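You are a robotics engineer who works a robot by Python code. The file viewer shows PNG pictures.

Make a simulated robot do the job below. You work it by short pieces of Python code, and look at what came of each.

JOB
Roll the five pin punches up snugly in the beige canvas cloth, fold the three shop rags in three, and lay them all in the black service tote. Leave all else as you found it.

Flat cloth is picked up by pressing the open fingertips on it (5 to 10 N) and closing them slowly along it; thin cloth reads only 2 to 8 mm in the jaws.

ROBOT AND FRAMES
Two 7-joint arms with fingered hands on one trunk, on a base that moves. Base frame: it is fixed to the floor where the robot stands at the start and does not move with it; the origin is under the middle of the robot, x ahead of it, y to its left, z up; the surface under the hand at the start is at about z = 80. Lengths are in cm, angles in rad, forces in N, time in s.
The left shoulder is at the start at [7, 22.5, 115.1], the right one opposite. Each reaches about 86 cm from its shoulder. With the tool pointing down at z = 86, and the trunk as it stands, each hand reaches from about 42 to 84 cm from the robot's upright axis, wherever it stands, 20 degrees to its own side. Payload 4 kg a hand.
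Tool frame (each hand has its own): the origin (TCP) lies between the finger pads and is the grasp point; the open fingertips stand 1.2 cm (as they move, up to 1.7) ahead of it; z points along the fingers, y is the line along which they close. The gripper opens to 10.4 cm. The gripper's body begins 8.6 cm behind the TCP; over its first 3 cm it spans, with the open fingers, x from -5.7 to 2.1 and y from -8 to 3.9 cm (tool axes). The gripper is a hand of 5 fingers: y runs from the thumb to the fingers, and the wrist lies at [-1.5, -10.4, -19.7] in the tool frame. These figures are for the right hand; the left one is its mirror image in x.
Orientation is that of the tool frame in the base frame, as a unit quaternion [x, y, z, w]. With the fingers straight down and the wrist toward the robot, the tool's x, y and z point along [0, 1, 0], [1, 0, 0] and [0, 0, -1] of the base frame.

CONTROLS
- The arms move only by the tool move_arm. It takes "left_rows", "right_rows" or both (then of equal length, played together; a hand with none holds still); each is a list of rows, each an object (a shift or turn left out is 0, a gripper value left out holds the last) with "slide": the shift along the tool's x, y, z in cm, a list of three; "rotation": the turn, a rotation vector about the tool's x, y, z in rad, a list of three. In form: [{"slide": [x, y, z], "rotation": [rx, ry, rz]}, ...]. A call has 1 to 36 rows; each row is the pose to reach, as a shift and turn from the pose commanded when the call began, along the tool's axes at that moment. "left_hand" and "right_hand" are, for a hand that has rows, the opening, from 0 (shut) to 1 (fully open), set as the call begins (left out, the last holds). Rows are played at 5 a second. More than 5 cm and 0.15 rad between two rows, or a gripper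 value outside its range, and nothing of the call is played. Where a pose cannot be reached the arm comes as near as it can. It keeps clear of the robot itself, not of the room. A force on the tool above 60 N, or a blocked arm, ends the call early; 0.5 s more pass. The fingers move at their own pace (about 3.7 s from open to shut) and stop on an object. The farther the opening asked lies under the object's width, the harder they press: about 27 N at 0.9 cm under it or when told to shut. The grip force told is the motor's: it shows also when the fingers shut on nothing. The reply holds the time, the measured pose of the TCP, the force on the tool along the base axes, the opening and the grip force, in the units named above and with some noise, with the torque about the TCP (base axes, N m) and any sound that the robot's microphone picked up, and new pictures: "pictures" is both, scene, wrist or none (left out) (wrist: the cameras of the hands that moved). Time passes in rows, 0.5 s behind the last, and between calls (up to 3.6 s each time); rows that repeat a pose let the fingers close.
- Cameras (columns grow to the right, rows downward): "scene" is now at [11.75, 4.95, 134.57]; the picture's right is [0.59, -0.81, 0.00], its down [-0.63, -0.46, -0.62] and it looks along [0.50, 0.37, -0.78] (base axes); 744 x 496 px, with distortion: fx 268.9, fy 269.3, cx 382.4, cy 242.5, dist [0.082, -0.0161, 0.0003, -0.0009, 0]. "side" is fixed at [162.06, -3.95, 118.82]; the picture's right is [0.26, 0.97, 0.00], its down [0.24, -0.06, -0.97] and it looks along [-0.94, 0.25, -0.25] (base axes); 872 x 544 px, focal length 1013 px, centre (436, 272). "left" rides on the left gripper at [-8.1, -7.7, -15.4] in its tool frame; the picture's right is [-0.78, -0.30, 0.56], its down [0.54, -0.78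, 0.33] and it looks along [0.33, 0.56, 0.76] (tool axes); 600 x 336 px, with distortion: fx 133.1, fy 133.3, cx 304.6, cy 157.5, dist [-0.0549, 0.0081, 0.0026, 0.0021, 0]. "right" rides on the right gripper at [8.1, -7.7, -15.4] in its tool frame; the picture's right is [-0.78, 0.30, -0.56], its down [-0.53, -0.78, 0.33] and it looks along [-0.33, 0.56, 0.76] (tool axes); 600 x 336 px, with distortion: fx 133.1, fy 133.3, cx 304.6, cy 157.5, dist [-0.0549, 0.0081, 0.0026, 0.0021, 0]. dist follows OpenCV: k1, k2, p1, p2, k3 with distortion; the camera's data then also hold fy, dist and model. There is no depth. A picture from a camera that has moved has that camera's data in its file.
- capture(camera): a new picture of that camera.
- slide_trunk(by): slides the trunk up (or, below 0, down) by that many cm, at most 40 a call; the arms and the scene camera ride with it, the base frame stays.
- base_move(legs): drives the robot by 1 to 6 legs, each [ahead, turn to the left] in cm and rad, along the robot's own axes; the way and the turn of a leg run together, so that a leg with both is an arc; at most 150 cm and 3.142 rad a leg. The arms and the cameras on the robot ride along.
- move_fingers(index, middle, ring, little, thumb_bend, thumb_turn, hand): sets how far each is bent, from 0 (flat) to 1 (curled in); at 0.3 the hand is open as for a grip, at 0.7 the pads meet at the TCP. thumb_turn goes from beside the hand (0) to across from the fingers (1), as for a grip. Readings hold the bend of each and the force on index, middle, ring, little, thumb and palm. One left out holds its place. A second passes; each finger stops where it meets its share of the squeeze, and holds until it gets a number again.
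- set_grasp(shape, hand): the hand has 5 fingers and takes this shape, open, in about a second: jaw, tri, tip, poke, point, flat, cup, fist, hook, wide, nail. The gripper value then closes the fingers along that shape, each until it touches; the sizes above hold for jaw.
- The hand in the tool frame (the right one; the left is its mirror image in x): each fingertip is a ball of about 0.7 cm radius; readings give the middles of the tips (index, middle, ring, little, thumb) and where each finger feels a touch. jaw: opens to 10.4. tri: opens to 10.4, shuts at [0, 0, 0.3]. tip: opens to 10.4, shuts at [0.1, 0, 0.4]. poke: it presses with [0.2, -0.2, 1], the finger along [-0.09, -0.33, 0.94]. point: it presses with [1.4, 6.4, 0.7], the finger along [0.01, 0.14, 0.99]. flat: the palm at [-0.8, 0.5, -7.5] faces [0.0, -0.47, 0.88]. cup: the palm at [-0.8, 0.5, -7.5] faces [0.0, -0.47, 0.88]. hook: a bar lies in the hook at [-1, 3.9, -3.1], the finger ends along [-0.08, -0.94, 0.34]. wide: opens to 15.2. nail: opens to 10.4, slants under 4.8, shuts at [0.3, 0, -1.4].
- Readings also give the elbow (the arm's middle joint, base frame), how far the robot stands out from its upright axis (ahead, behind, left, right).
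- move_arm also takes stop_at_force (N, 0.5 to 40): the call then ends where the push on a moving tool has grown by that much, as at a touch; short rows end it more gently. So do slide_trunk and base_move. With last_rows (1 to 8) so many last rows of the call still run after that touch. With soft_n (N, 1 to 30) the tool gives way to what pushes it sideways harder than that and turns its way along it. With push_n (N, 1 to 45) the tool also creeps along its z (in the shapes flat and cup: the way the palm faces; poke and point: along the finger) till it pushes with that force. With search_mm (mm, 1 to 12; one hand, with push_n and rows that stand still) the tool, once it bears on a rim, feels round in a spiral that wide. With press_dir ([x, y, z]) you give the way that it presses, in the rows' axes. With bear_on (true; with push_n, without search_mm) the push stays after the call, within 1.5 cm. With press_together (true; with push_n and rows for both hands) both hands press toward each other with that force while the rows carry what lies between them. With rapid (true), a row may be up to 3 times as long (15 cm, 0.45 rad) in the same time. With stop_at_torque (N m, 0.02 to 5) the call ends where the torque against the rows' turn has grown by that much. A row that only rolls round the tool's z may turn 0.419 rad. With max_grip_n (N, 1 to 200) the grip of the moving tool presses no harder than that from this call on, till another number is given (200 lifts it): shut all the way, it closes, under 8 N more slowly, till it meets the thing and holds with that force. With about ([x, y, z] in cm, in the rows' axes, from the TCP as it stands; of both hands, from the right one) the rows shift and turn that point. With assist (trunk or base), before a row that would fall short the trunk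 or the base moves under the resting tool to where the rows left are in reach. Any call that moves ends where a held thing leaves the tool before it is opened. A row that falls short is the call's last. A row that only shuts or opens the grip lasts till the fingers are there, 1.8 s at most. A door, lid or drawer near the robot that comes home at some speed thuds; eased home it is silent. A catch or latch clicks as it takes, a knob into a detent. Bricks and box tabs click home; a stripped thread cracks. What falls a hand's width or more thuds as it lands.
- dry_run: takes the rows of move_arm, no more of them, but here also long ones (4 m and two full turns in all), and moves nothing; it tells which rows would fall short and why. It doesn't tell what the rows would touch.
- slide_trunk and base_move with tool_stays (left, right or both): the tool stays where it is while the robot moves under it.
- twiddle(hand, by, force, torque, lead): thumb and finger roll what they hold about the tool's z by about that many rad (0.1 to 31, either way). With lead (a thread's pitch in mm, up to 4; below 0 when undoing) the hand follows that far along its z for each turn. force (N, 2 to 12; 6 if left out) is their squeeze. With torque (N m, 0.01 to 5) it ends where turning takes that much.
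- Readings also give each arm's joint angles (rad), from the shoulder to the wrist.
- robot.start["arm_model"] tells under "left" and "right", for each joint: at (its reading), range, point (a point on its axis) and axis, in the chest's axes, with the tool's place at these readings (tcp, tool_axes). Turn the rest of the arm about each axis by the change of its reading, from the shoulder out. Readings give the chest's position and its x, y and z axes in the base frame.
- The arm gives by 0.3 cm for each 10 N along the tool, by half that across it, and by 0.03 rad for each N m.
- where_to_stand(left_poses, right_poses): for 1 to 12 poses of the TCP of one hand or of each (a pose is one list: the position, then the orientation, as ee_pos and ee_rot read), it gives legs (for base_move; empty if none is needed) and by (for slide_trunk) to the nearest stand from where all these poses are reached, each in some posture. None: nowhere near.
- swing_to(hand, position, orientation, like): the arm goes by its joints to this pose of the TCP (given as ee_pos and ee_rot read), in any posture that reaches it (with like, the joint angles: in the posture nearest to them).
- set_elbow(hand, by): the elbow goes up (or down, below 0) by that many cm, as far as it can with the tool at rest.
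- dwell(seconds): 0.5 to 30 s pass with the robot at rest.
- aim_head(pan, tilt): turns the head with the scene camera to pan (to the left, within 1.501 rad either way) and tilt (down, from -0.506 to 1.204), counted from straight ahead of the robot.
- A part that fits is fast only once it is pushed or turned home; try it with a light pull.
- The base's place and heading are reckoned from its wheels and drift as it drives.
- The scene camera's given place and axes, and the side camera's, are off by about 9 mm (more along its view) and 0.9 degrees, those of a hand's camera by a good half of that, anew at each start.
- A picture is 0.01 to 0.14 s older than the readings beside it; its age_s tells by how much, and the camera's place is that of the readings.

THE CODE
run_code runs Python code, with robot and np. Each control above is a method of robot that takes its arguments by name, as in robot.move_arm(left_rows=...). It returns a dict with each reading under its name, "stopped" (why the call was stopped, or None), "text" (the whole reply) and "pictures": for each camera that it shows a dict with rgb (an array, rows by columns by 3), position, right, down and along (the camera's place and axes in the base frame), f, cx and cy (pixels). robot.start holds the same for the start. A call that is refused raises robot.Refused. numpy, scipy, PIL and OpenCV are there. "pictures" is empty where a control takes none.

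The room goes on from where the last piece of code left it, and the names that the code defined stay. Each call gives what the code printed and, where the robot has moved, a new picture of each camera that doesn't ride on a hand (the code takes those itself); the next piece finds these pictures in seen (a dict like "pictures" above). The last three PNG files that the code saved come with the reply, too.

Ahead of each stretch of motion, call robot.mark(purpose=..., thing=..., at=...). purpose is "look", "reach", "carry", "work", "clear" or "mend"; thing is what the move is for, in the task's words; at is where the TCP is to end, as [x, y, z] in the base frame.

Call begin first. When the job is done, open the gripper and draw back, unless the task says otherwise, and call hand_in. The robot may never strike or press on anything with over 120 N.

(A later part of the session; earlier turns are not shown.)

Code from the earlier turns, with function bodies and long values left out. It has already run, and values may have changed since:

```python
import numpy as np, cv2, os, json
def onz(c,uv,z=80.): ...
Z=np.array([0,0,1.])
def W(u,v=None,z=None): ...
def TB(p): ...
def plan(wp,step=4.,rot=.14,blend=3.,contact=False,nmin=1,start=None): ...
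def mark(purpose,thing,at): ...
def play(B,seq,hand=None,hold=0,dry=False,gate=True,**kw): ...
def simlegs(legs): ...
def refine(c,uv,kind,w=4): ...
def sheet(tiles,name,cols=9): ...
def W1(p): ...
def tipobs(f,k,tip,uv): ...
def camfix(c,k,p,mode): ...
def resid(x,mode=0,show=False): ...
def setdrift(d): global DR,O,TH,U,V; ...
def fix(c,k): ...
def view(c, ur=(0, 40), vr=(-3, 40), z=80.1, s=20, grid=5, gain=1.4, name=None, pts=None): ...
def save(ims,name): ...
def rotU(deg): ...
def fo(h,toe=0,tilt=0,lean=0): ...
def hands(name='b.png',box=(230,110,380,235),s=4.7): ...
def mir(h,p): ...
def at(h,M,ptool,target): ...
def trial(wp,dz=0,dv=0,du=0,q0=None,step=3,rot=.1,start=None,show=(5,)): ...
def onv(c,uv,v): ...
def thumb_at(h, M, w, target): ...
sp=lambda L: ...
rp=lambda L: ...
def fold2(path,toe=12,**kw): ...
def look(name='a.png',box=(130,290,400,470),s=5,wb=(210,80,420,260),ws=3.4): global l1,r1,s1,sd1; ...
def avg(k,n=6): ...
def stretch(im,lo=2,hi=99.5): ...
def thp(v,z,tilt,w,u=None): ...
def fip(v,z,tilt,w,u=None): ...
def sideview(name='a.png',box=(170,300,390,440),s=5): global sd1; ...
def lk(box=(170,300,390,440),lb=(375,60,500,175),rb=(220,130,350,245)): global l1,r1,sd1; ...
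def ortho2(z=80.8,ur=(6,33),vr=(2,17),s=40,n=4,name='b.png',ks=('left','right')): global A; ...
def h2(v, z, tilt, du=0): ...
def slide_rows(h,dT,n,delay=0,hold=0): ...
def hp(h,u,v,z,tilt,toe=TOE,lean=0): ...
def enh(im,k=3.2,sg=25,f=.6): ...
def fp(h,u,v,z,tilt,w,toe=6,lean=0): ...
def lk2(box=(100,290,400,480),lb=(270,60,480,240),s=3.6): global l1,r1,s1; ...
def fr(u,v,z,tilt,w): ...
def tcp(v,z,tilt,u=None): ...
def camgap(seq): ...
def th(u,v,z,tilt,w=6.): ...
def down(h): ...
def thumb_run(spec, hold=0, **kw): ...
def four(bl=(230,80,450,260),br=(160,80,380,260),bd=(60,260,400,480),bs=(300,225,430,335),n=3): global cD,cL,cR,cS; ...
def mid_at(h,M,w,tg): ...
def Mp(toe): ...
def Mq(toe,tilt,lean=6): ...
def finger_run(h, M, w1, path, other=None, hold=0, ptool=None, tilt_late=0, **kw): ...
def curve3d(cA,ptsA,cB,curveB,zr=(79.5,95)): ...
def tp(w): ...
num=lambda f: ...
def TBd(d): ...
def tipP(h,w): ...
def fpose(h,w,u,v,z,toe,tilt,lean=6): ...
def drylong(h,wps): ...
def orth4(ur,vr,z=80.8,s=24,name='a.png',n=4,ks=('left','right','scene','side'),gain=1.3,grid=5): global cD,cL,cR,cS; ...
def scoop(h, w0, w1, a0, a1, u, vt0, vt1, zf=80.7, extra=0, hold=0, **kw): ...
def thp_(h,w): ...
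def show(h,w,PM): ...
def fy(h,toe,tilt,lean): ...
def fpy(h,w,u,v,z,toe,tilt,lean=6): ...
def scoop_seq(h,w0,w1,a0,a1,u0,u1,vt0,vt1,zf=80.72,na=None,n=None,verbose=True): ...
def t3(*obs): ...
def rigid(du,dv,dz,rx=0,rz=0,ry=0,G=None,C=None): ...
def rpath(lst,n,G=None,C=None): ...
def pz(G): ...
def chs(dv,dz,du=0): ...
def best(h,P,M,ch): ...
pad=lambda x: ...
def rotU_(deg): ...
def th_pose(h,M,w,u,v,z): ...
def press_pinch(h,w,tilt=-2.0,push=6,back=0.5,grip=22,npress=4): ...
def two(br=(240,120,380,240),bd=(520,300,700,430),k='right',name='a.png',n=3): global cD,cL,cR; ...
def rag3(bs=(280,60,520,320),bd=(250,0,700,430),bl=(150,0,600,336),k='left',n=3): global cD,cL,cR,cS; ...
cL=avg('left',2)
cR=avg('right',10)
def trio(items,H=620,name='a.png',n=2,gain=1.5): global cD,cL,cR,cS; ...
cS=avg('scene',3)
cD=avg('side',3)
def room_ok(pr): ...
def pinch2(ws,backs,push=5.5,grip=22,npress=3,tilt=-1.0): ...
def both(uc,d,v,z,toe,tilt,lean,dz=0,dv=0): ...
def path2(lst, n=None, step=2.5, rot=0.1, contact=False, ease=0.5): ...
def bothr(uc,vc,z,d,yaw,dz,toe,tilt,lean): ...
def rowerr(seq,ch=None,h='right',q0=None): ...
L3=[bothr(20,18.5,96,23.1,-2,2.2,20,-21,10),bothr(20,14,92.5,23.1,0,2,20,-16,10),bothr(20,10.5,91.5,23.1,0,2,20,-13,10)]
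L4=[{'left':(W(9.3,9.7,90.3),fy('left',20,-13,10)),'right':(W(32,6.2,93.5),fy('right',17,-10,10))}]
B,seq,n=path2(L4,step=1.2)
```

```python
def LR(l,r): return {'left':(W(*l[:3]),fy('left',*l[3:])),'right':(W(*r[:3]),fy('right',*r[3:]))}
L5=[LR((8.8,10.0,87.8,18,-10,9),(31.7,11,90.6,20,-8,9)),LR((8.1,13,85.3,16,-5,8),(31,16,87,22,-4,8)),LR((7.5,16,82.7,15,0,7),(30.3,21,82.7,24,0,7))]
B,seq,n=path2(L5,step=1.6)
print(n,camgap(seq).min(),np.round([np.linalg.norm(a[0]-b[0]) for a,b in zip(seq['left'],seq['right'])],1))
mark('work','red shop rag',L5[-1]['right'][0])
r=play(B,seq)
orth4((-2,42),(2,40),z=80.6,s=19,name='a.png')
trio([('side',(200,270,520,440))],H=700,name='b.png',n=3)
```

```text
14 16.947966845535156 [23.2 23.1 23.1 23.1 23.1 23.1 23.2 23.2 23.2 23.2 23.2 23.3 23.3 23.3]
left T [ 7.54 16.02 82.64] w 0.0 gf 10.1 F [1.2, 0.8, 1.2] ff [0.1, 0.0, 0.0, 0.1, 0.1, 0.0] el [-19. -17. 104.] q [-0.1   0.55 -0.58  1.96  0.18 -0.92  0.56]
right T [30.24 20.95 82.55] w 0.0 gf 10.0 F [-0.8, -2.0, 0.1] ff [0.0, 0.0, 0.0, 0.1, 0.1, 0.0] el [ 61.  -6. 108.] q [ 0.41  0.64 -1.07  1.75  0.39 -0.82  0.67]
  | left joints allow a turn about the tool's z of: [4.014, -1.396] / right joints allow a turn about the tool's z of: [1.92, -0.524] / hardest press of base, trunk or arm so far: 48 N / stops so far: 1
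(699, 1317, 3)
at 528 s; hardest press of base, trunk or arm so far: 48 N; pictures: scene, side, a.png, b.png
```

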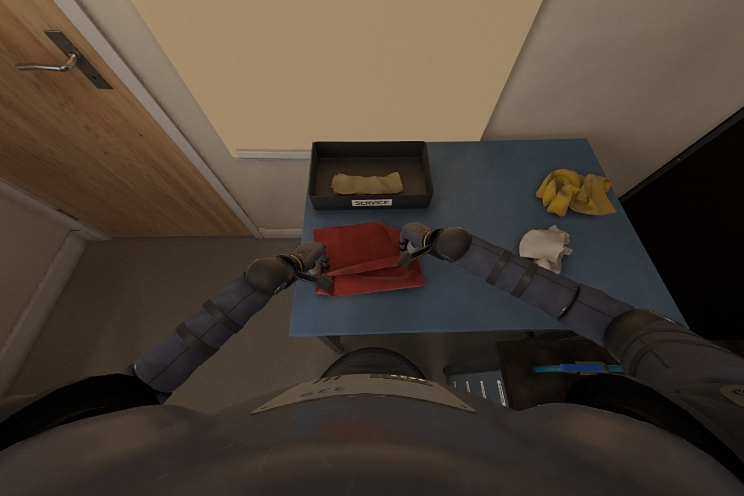

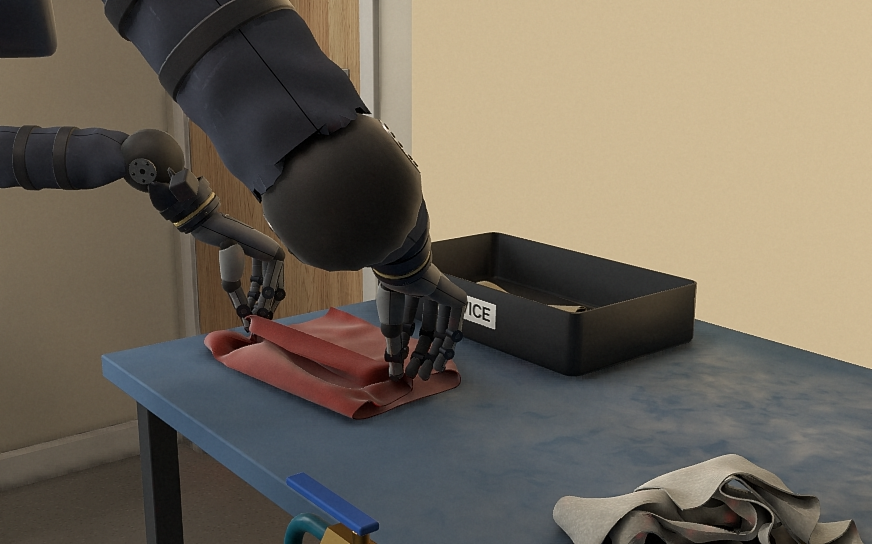

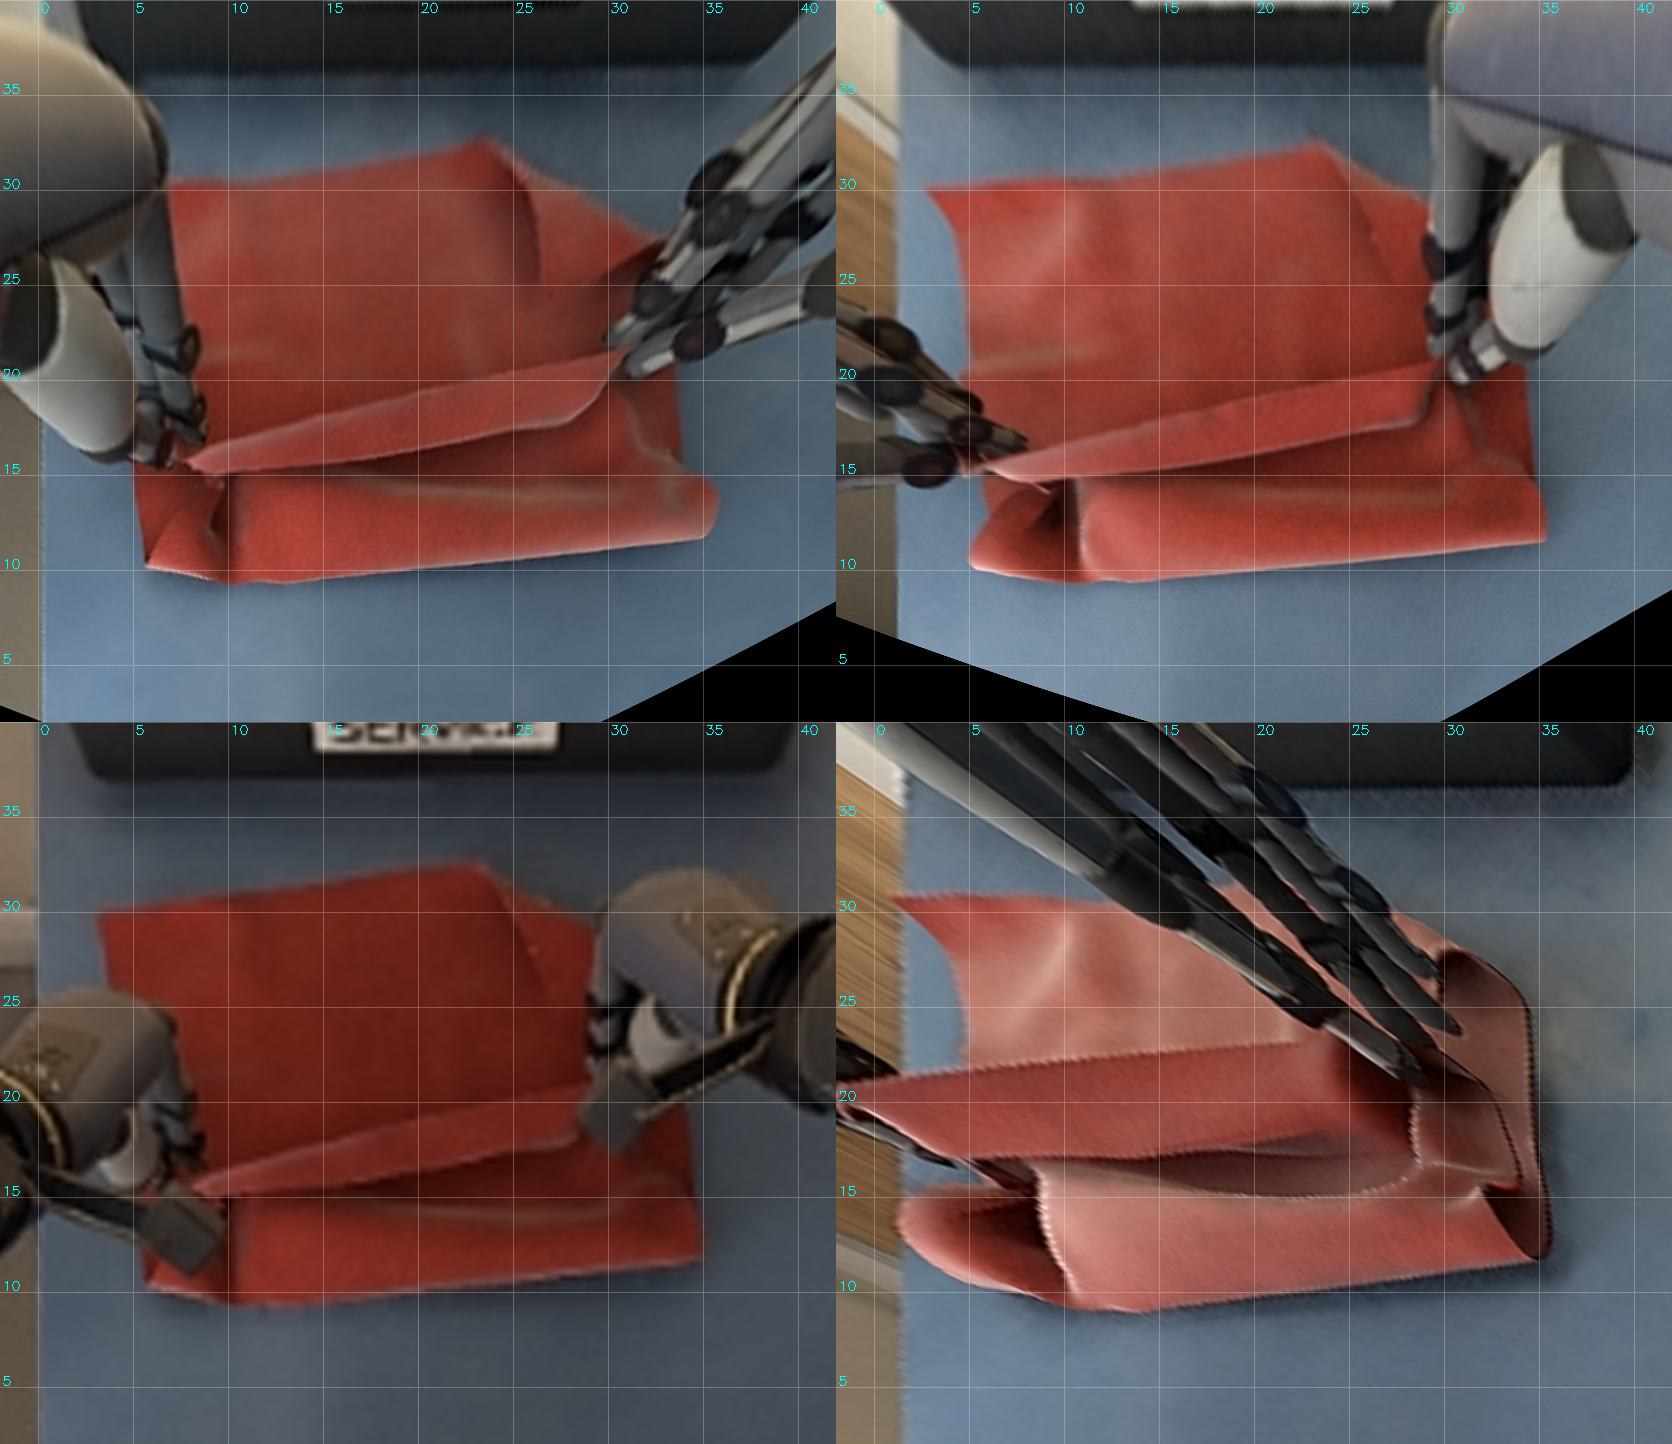

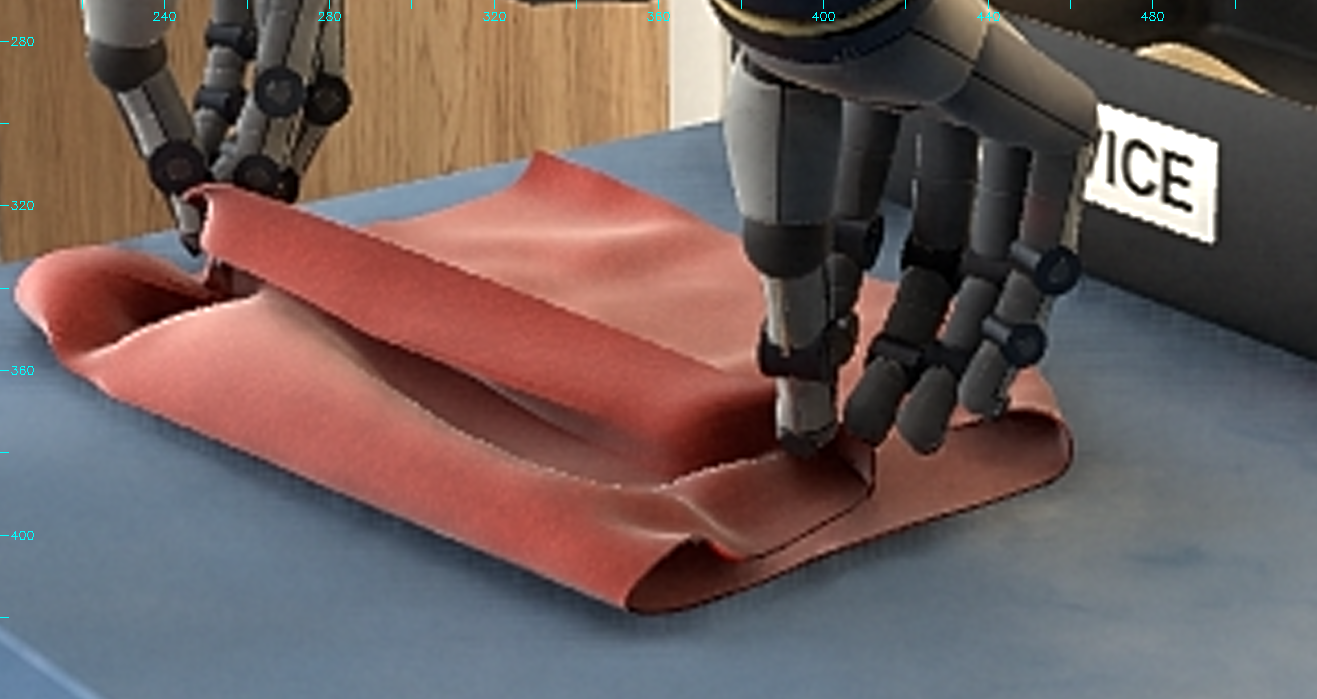

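```python
L6=[LR((7.3,17.2,82.6,15,0,7),(30.4,22.0,82.6,24,0,7)),LR((6.8,19.3,82.8,13,0,7),(30.9,23.6,83.2,22,-2,7)),LR((6.3,21.5,85,10,-3,7),(31.5,24.6,85.5,16,-4,7)),LR((6,21.5,88.5,8,-6,7),(31.5,24,88.5,8,-6,7))]
B,seq,n=path2(L6,n=13,ease=0.3)
# slow start so the fingers are open before the hands move on
seq={h:[(B[h][0]+(seq[h][0][0]-B[h][0])*k/3,seq[h][0][1]) for k in (1,2)]+seq[h] for h in seq}
print([TB(p).round(1) for p,_ in seq['left']],camgap(seq).min())
mark('clear','red shop rag',L6[-1]['right'][0])
r=play(B,seq,{'left':3/10.4,'right':3/10.4})
orth4((-2,42),(2,40),z=80.6,s=19,name='a.png')
trio([('side',(200,270,520,440))],H=700,name='b.png',n=3)
```

```text
[array([ 7.5, 16.2, 82.6]), array([ 7.5, 16.4, 82.6]), array([ 7.4, 16.6, 82.6]), array([ 7.3, 17.3, 82.6]), array([ 7.1, 18. , 82.6]), array([ 6.9, 18.8, 82.7]), array([ 6.7, 19.6, 82.9]), array([ 6.6, 20.4, 83.4]), array([ 6.4, 21.1, 84.1]), array([ 6.3, 21.5, 84.9]), array([ 6.2, 21.5, 85.6]), array([ 6.1, 21.5, 86.4]), array([ 6.1, 21.5, 87.1]), array([ 6. , 21.5, 87.9]), array([ 6. , 21.5, 88.5])] 16.094601194784676
left T [ 5.98 21.5  88.5 ] w 2.9 gf 0.1 F [-1.6, -0.5, 0.5] ff [0.0, 0.0, 0.1, 0.0, 0.0, 0.0] el [-18. -15. 104.] q [-0.03  0.53 -0.5   2.03  0.14 -1.03  0.64]
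right T [31.6  23.99 88.52] w 2.81 gf 0.0 F [-0.6, -0.6, 0.3] ff [0.0, 0.0, 0.0, 0.0, 0.0, 0.0] el [ 61.  -8. 107.] q [ 0.34  0.62 -0.92  1.91  0.14 -1.    0.94]
  | left joints allow a turn about the tool's z of: [4.189, -1.222] / right joints allow a turn about the tool's z of: [1.745, -0.873] / hardest press of base, trunk or arm so far: 48 N / stops so far: 1
(699, 1317, 3)
at 531 s; hardest press of base, trunk or arm so far: 48 N; pictures: scene, side, a.png, b.png
```

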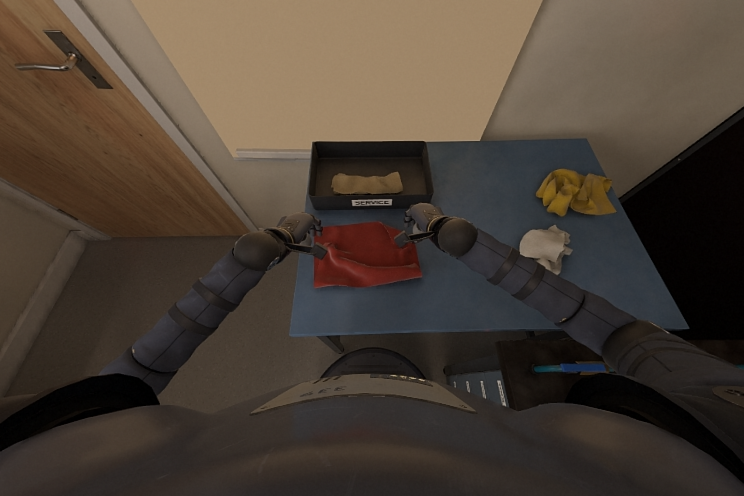

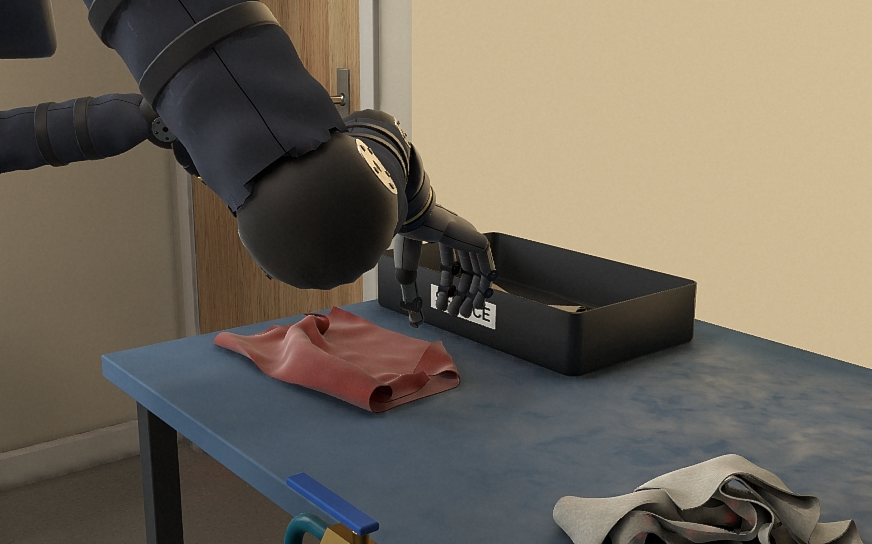

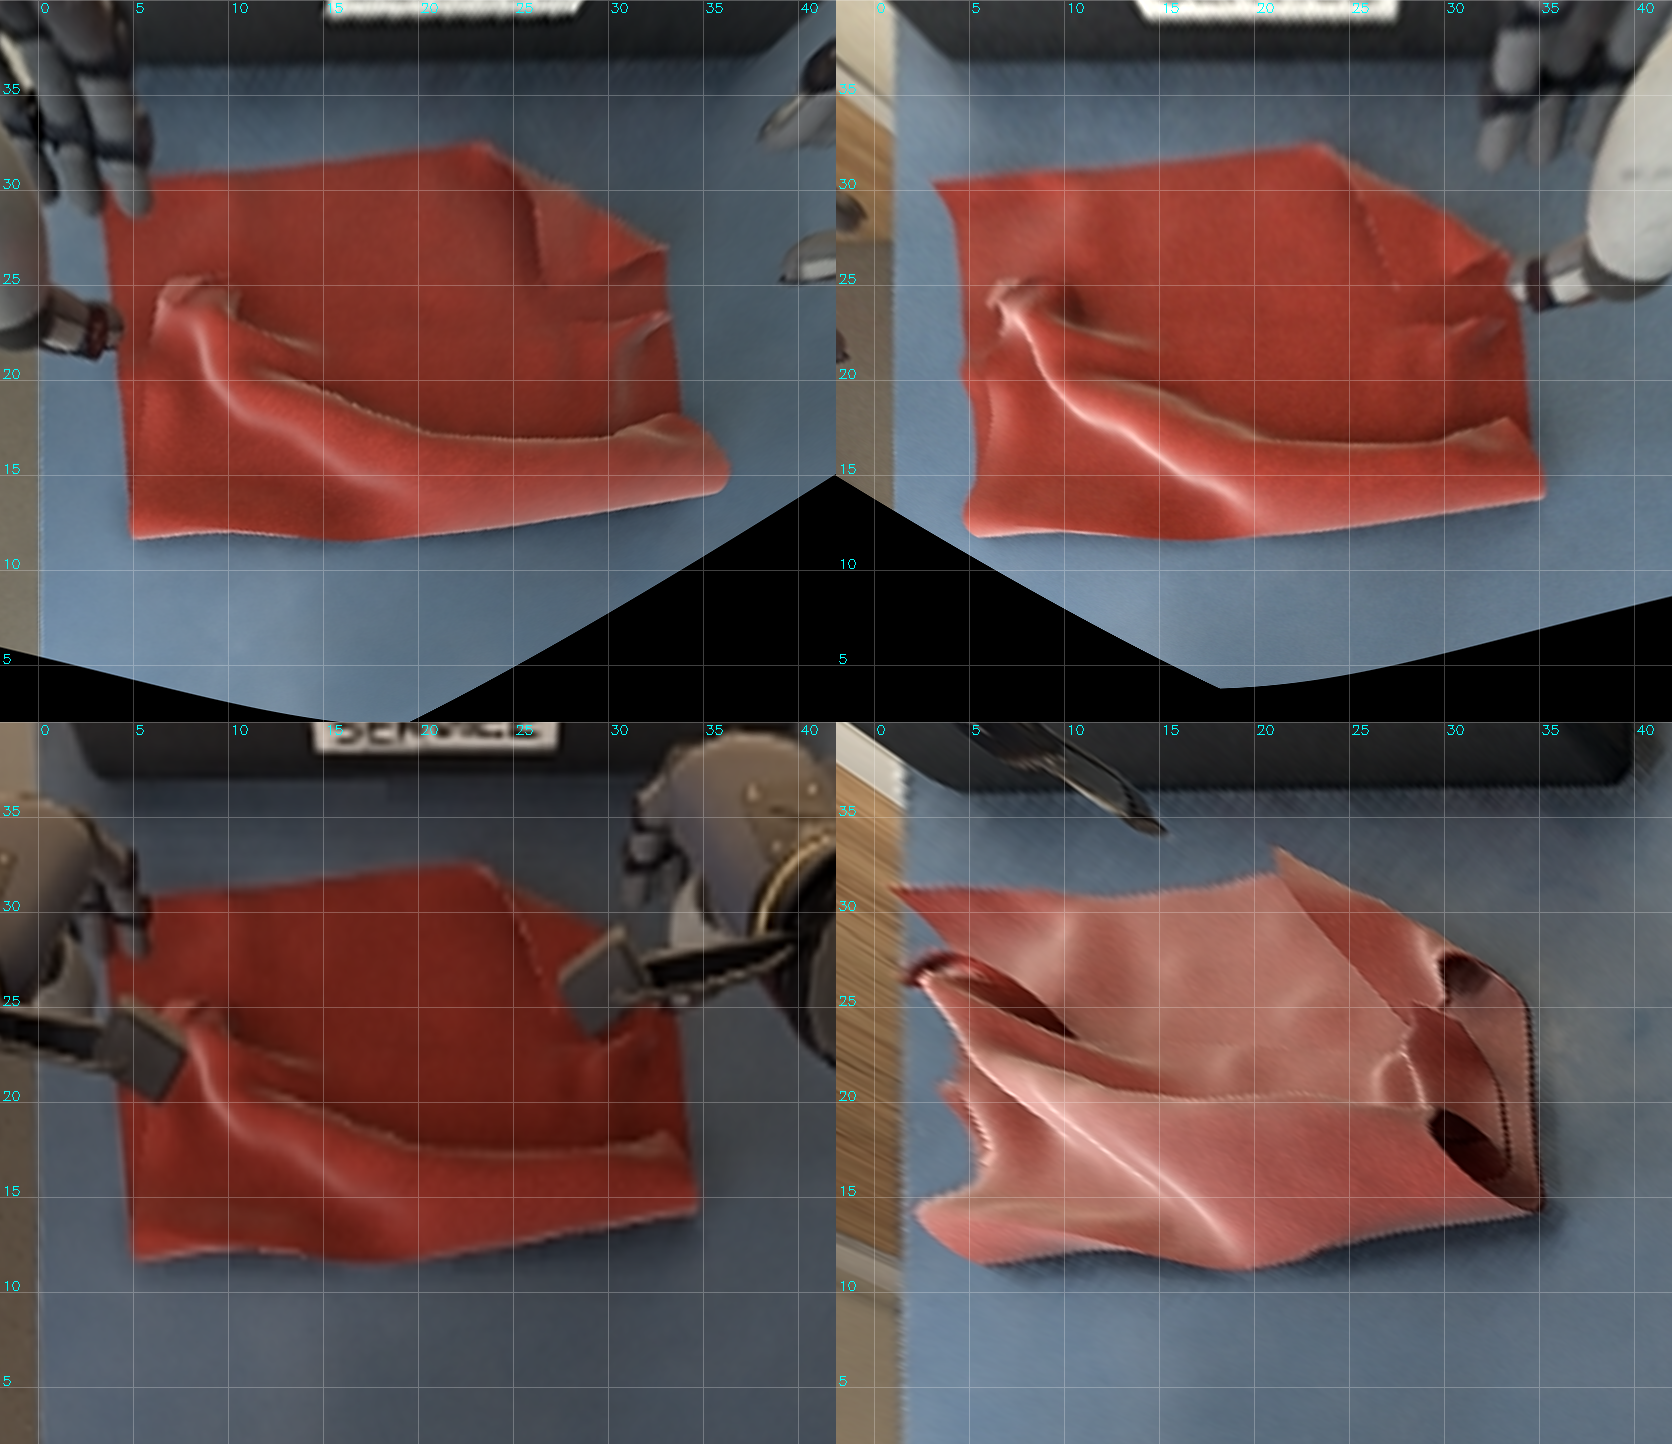

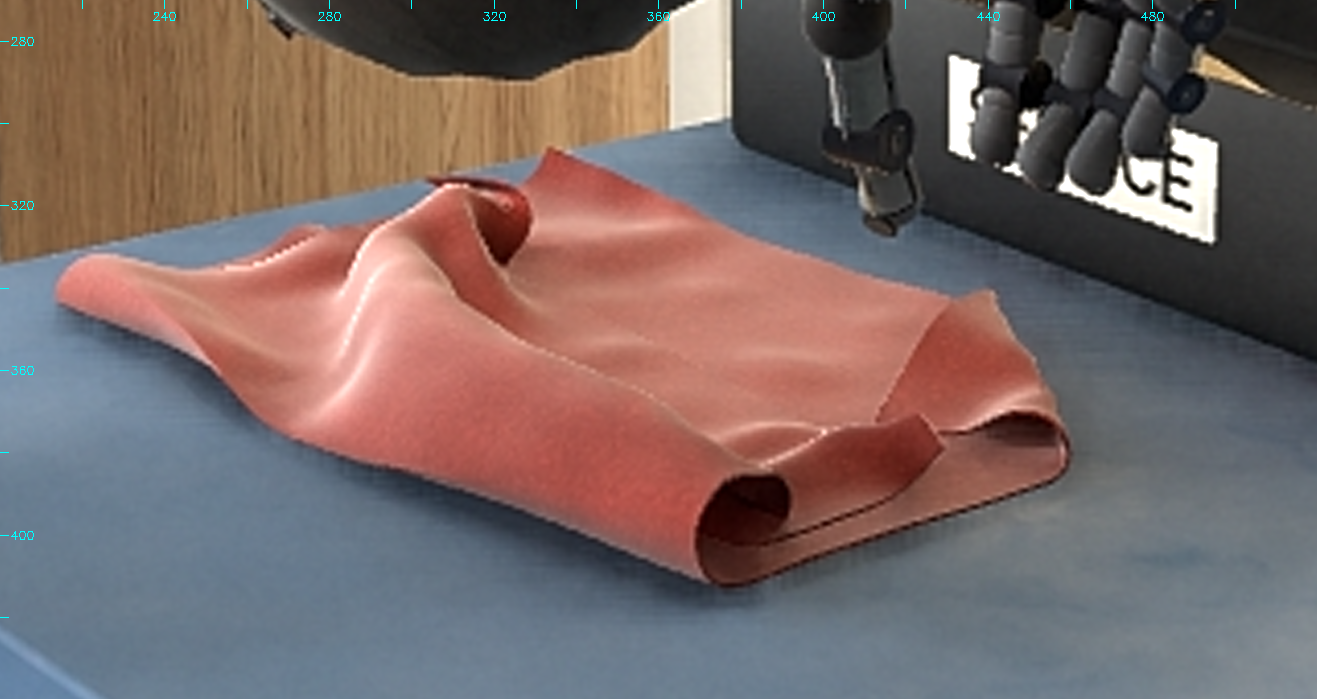

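```python
trio([('side',(285,295,345,345)),('side',(385,345,465,405))],H=700,name='a.png',n=5)
trio([('left',(290,140,380,220)),('right',(230,140,320,220))],H=800,name='b.png',n=5,gain=1.4)
trio([('right',(130,90,210,160)),('left',(380,80,460,150)),('scene',(305,230,345,265))],H=540,name='c.png',n=5,gain=1.4)
```

```text
(700, 1773, 3)
(800, 1800, 3)
(540, 1851, 3)
at 531 s; hardest press of base, trunk or arm so far: 48 N; pictures: a.png, b.png, c.png
```

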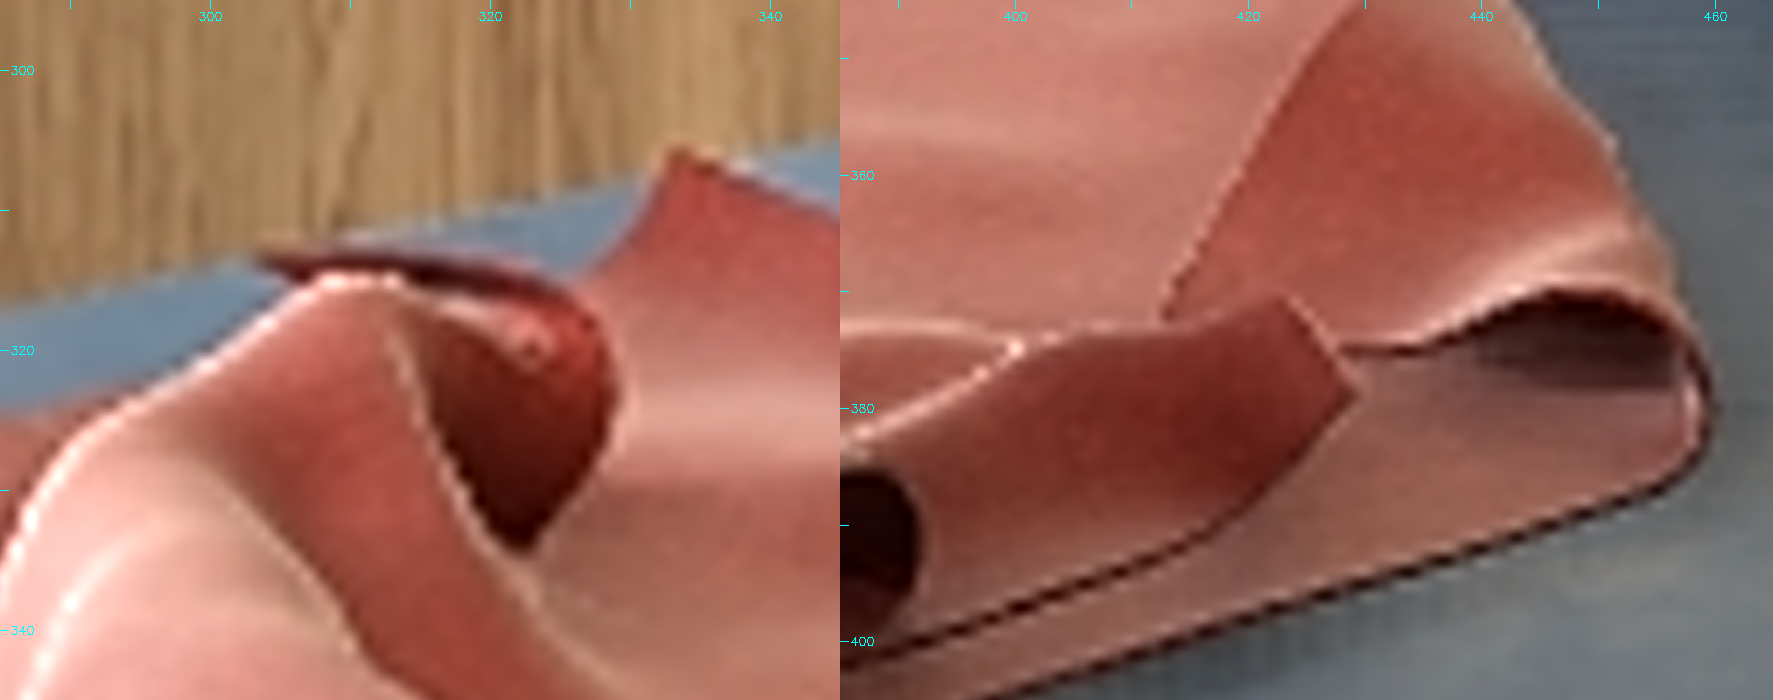

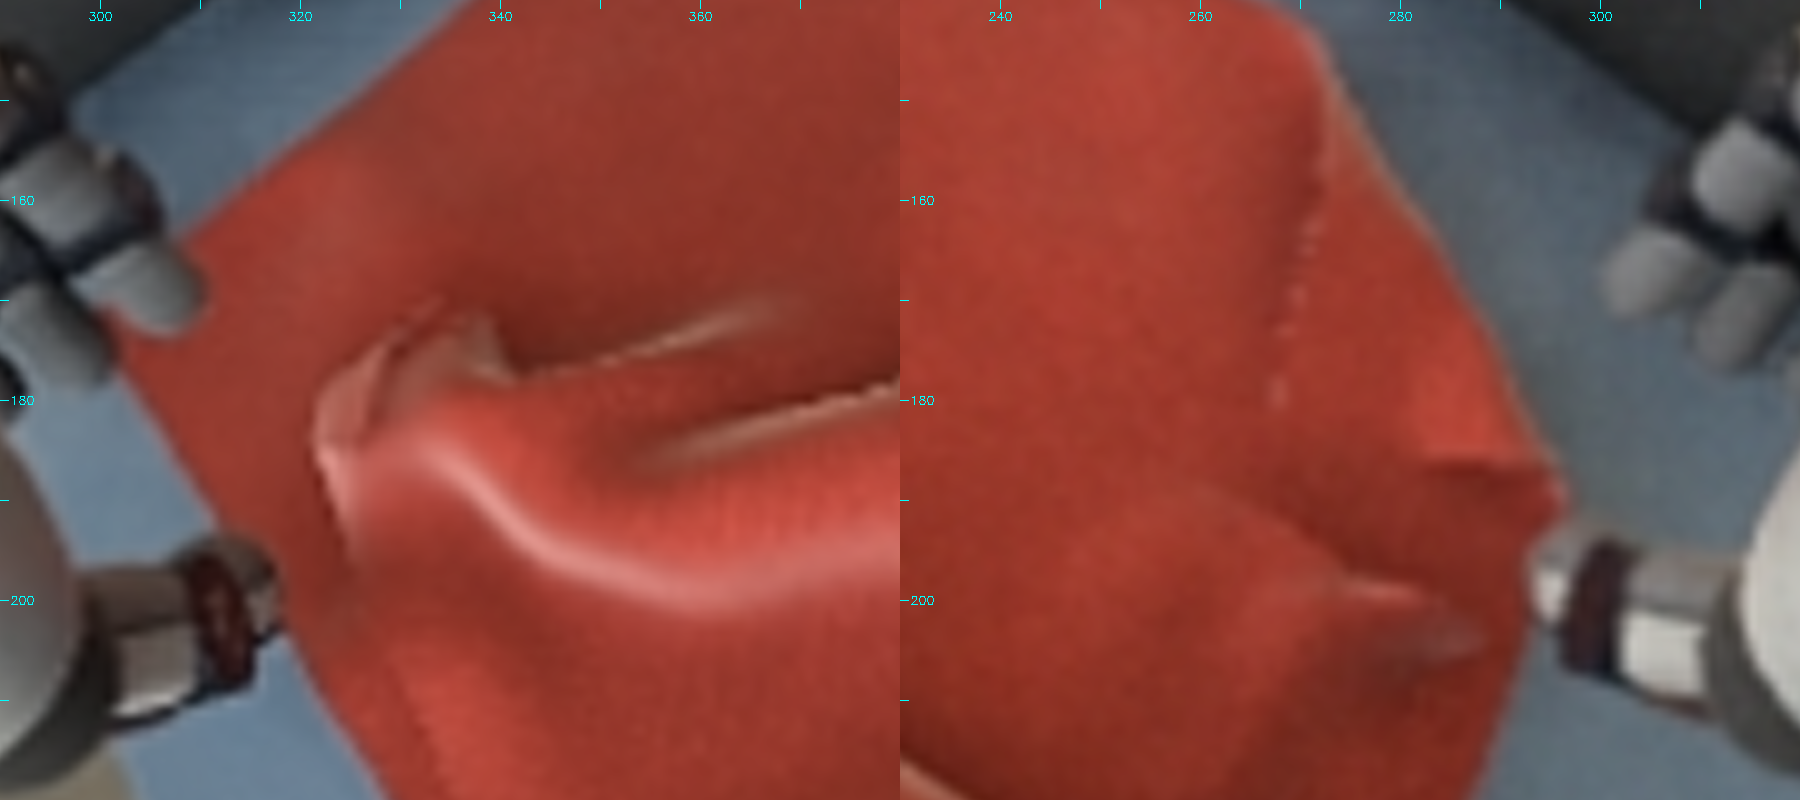

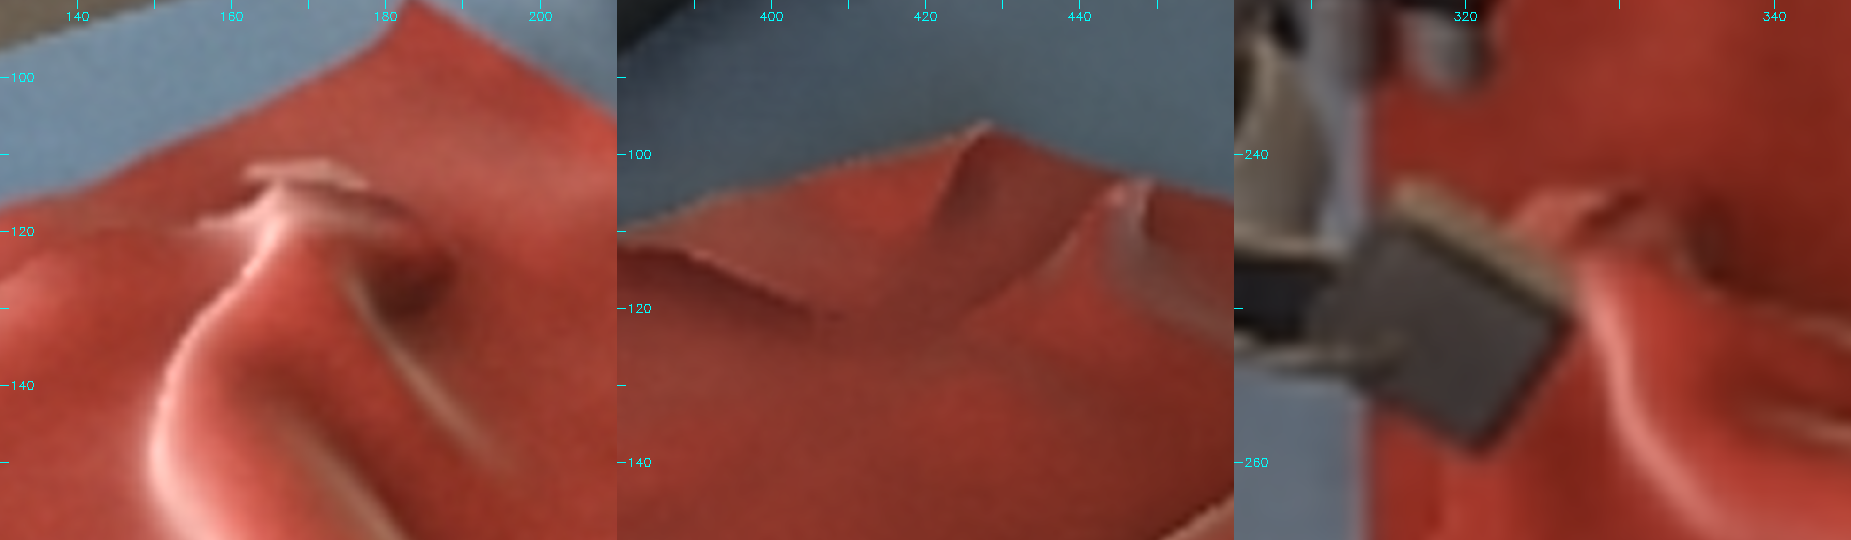

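```python
print('A tip',t3((cD,(303,313.5)),(cR,(161,112))),t3((cD,(303,313.5)),(cL,(322,184))))
print('knot far',t3((cD,(329,321)),(cR,(188,125)),(cL,(338,172))))
print('knot bottom',t3((cD,(322,334)),(cR,(182,131))))
print('ridge top',t3((cD,(310,315)),(cR,(166,116)),(cL,(331,184))))
print('D',t3((cD,(429,379)),(cR,(288,204)),(cL,(449,104))))
print('D ridge',t3((cD,(423,370)),(cR,(282,199)),(cL,(444,105))))
print('ear tip',t3((cD,(413,372)),(cR,(267.5,184))))
print('arch top',t3((cD,(447,370)),(cR,(290,186.5))))
print('roll top R',t3((cD,(380,385)),(cS,(416,262))))
view(cR,(24,38),(14,30),z=81,s=50,grid=1,name='a.png'); view(cL,(2,16),(14,30),z=82,s=50,grid=1,name='b.png');
```

```text
A tip [ 7.5 22.8 82.6] [ 6.8 23.3 82.5]
knot far [10.8 24.2 81.9]
knot bottom [10.9 23.2 80.8]
ridge top [ 8.4 22.9 82.4]
D [32.7 22.8 81.4]
D ridge [31.4 22.8 82. ]
ear tip [27.9 24.2 80.5]
arch top [31.7 25.9 81.5]
roll top R [32.8 17.1 82.5]
at 531 s; hardest press of base, trunk or arm so far: 48 N; pictures: a.png, b.png
```

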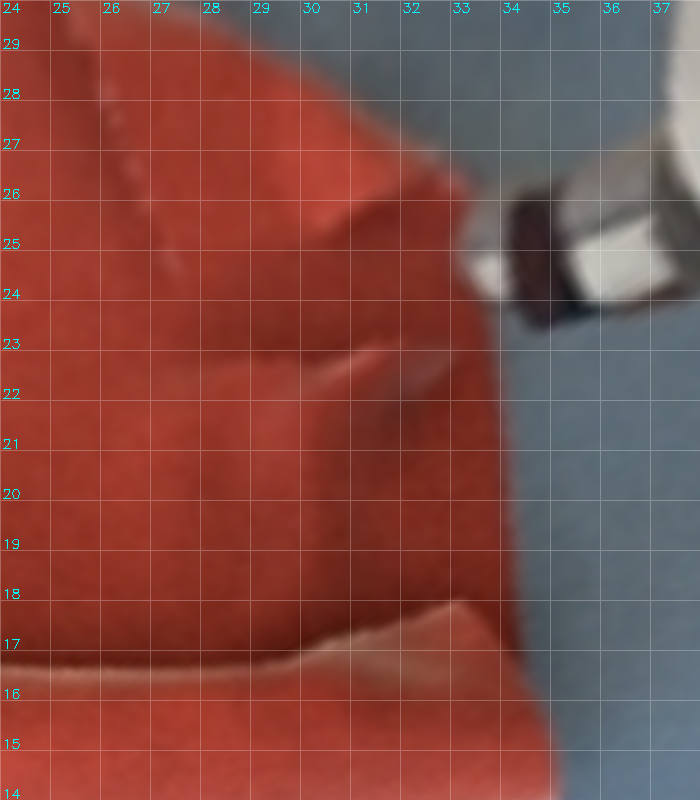

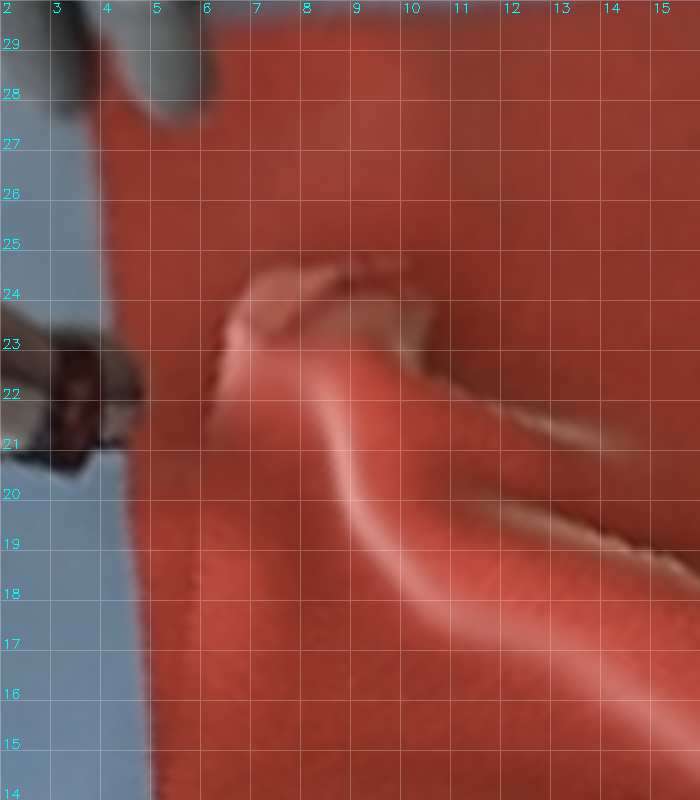

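```python
Ml=fy('left',10,0,4); Mr=fy('right',8,0,4)
wL,wR=3.0,2.4
PlA=(W(7.0,23.6,82.35),Ml); PrD=th_pose('right',Mr,wR,32.1,20.4,81.25)
show('left',wL,PlA); show('right',wR,PrD)
B,seq,n=plan({'left':[(PlA[0]+Z*3,Ml),PlA],'right':[(PrD[0]+Z*3,Mr),PrD]},step=1.6,rot=0.1,blend=1.5)
print(n,camgap(seq).min())
mark('mend','red shop rag',PrD[0])
r=play(B,seq,{'right':(wR+0.1)/10.4})
trio([('side',(270,270,480,420))],H=700,name='a.png',n=3)
trio([('left',(270,140,350,220)),('right',(255,140,335,220))],H=800,name='b.png',n=4,gain=1.4)
```

```text
left TCP [ 7.  23.6 82.4] mid [ 6.3 26.  81.9] idx [ 8.  25.7 82. ] ring [ 4.6 26.3 82.2] th [ 6.6 21.4 82.1] cam [12.6 14.8 98.3] wr [  2.4  13.9 101.9]
right TCP [31.8 22.4 81.5] mid [32.6 24.4 81.1] idx [31.  24.2 81.2] ring [34.3 24.7 81.3] th [32.1 20.4 81.2] cam [26.  13.8 97.5] wr [ 36.1  12.5 101.1]
6 13.477968250174925
left T [ 7.03 23.61 82.39] w 2.9 gf 0.0 F [-0.6, -0.3, 1.4] ff [0.2, 0.0, 0.0, 0.0, 0.0, 0.0] el [-15. -12. 103.] q [ 0.09  0.45 -0.57  1.77  0.16 -0.98  0.56]
right T [31.83 22.32 81.49] w 2.64 gf 0.1 F [-0.7, -0.1, 1.7] ff [0.0, 0.1, 0.0, 0.1, 0.0, 0.1] el [ 59.  -8. 106.] q [ 0.33  0.56 -0.99  1.73  0.12 -0.97  0.93]
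  | left joints allow a turn about the tool's z of: [3.665, -1.222] / right joints allow a turn about the tool's z of: [1.745, -0.873] / hardest press of base, trunk or arm so far: 48 N / stops so far: 1
(700, 980, 3)
(800, 1600, 3)
at 533 s; hardest press of base, trunk or arm so far: 48 N; pictures: scene, side, a.png, b.png
```

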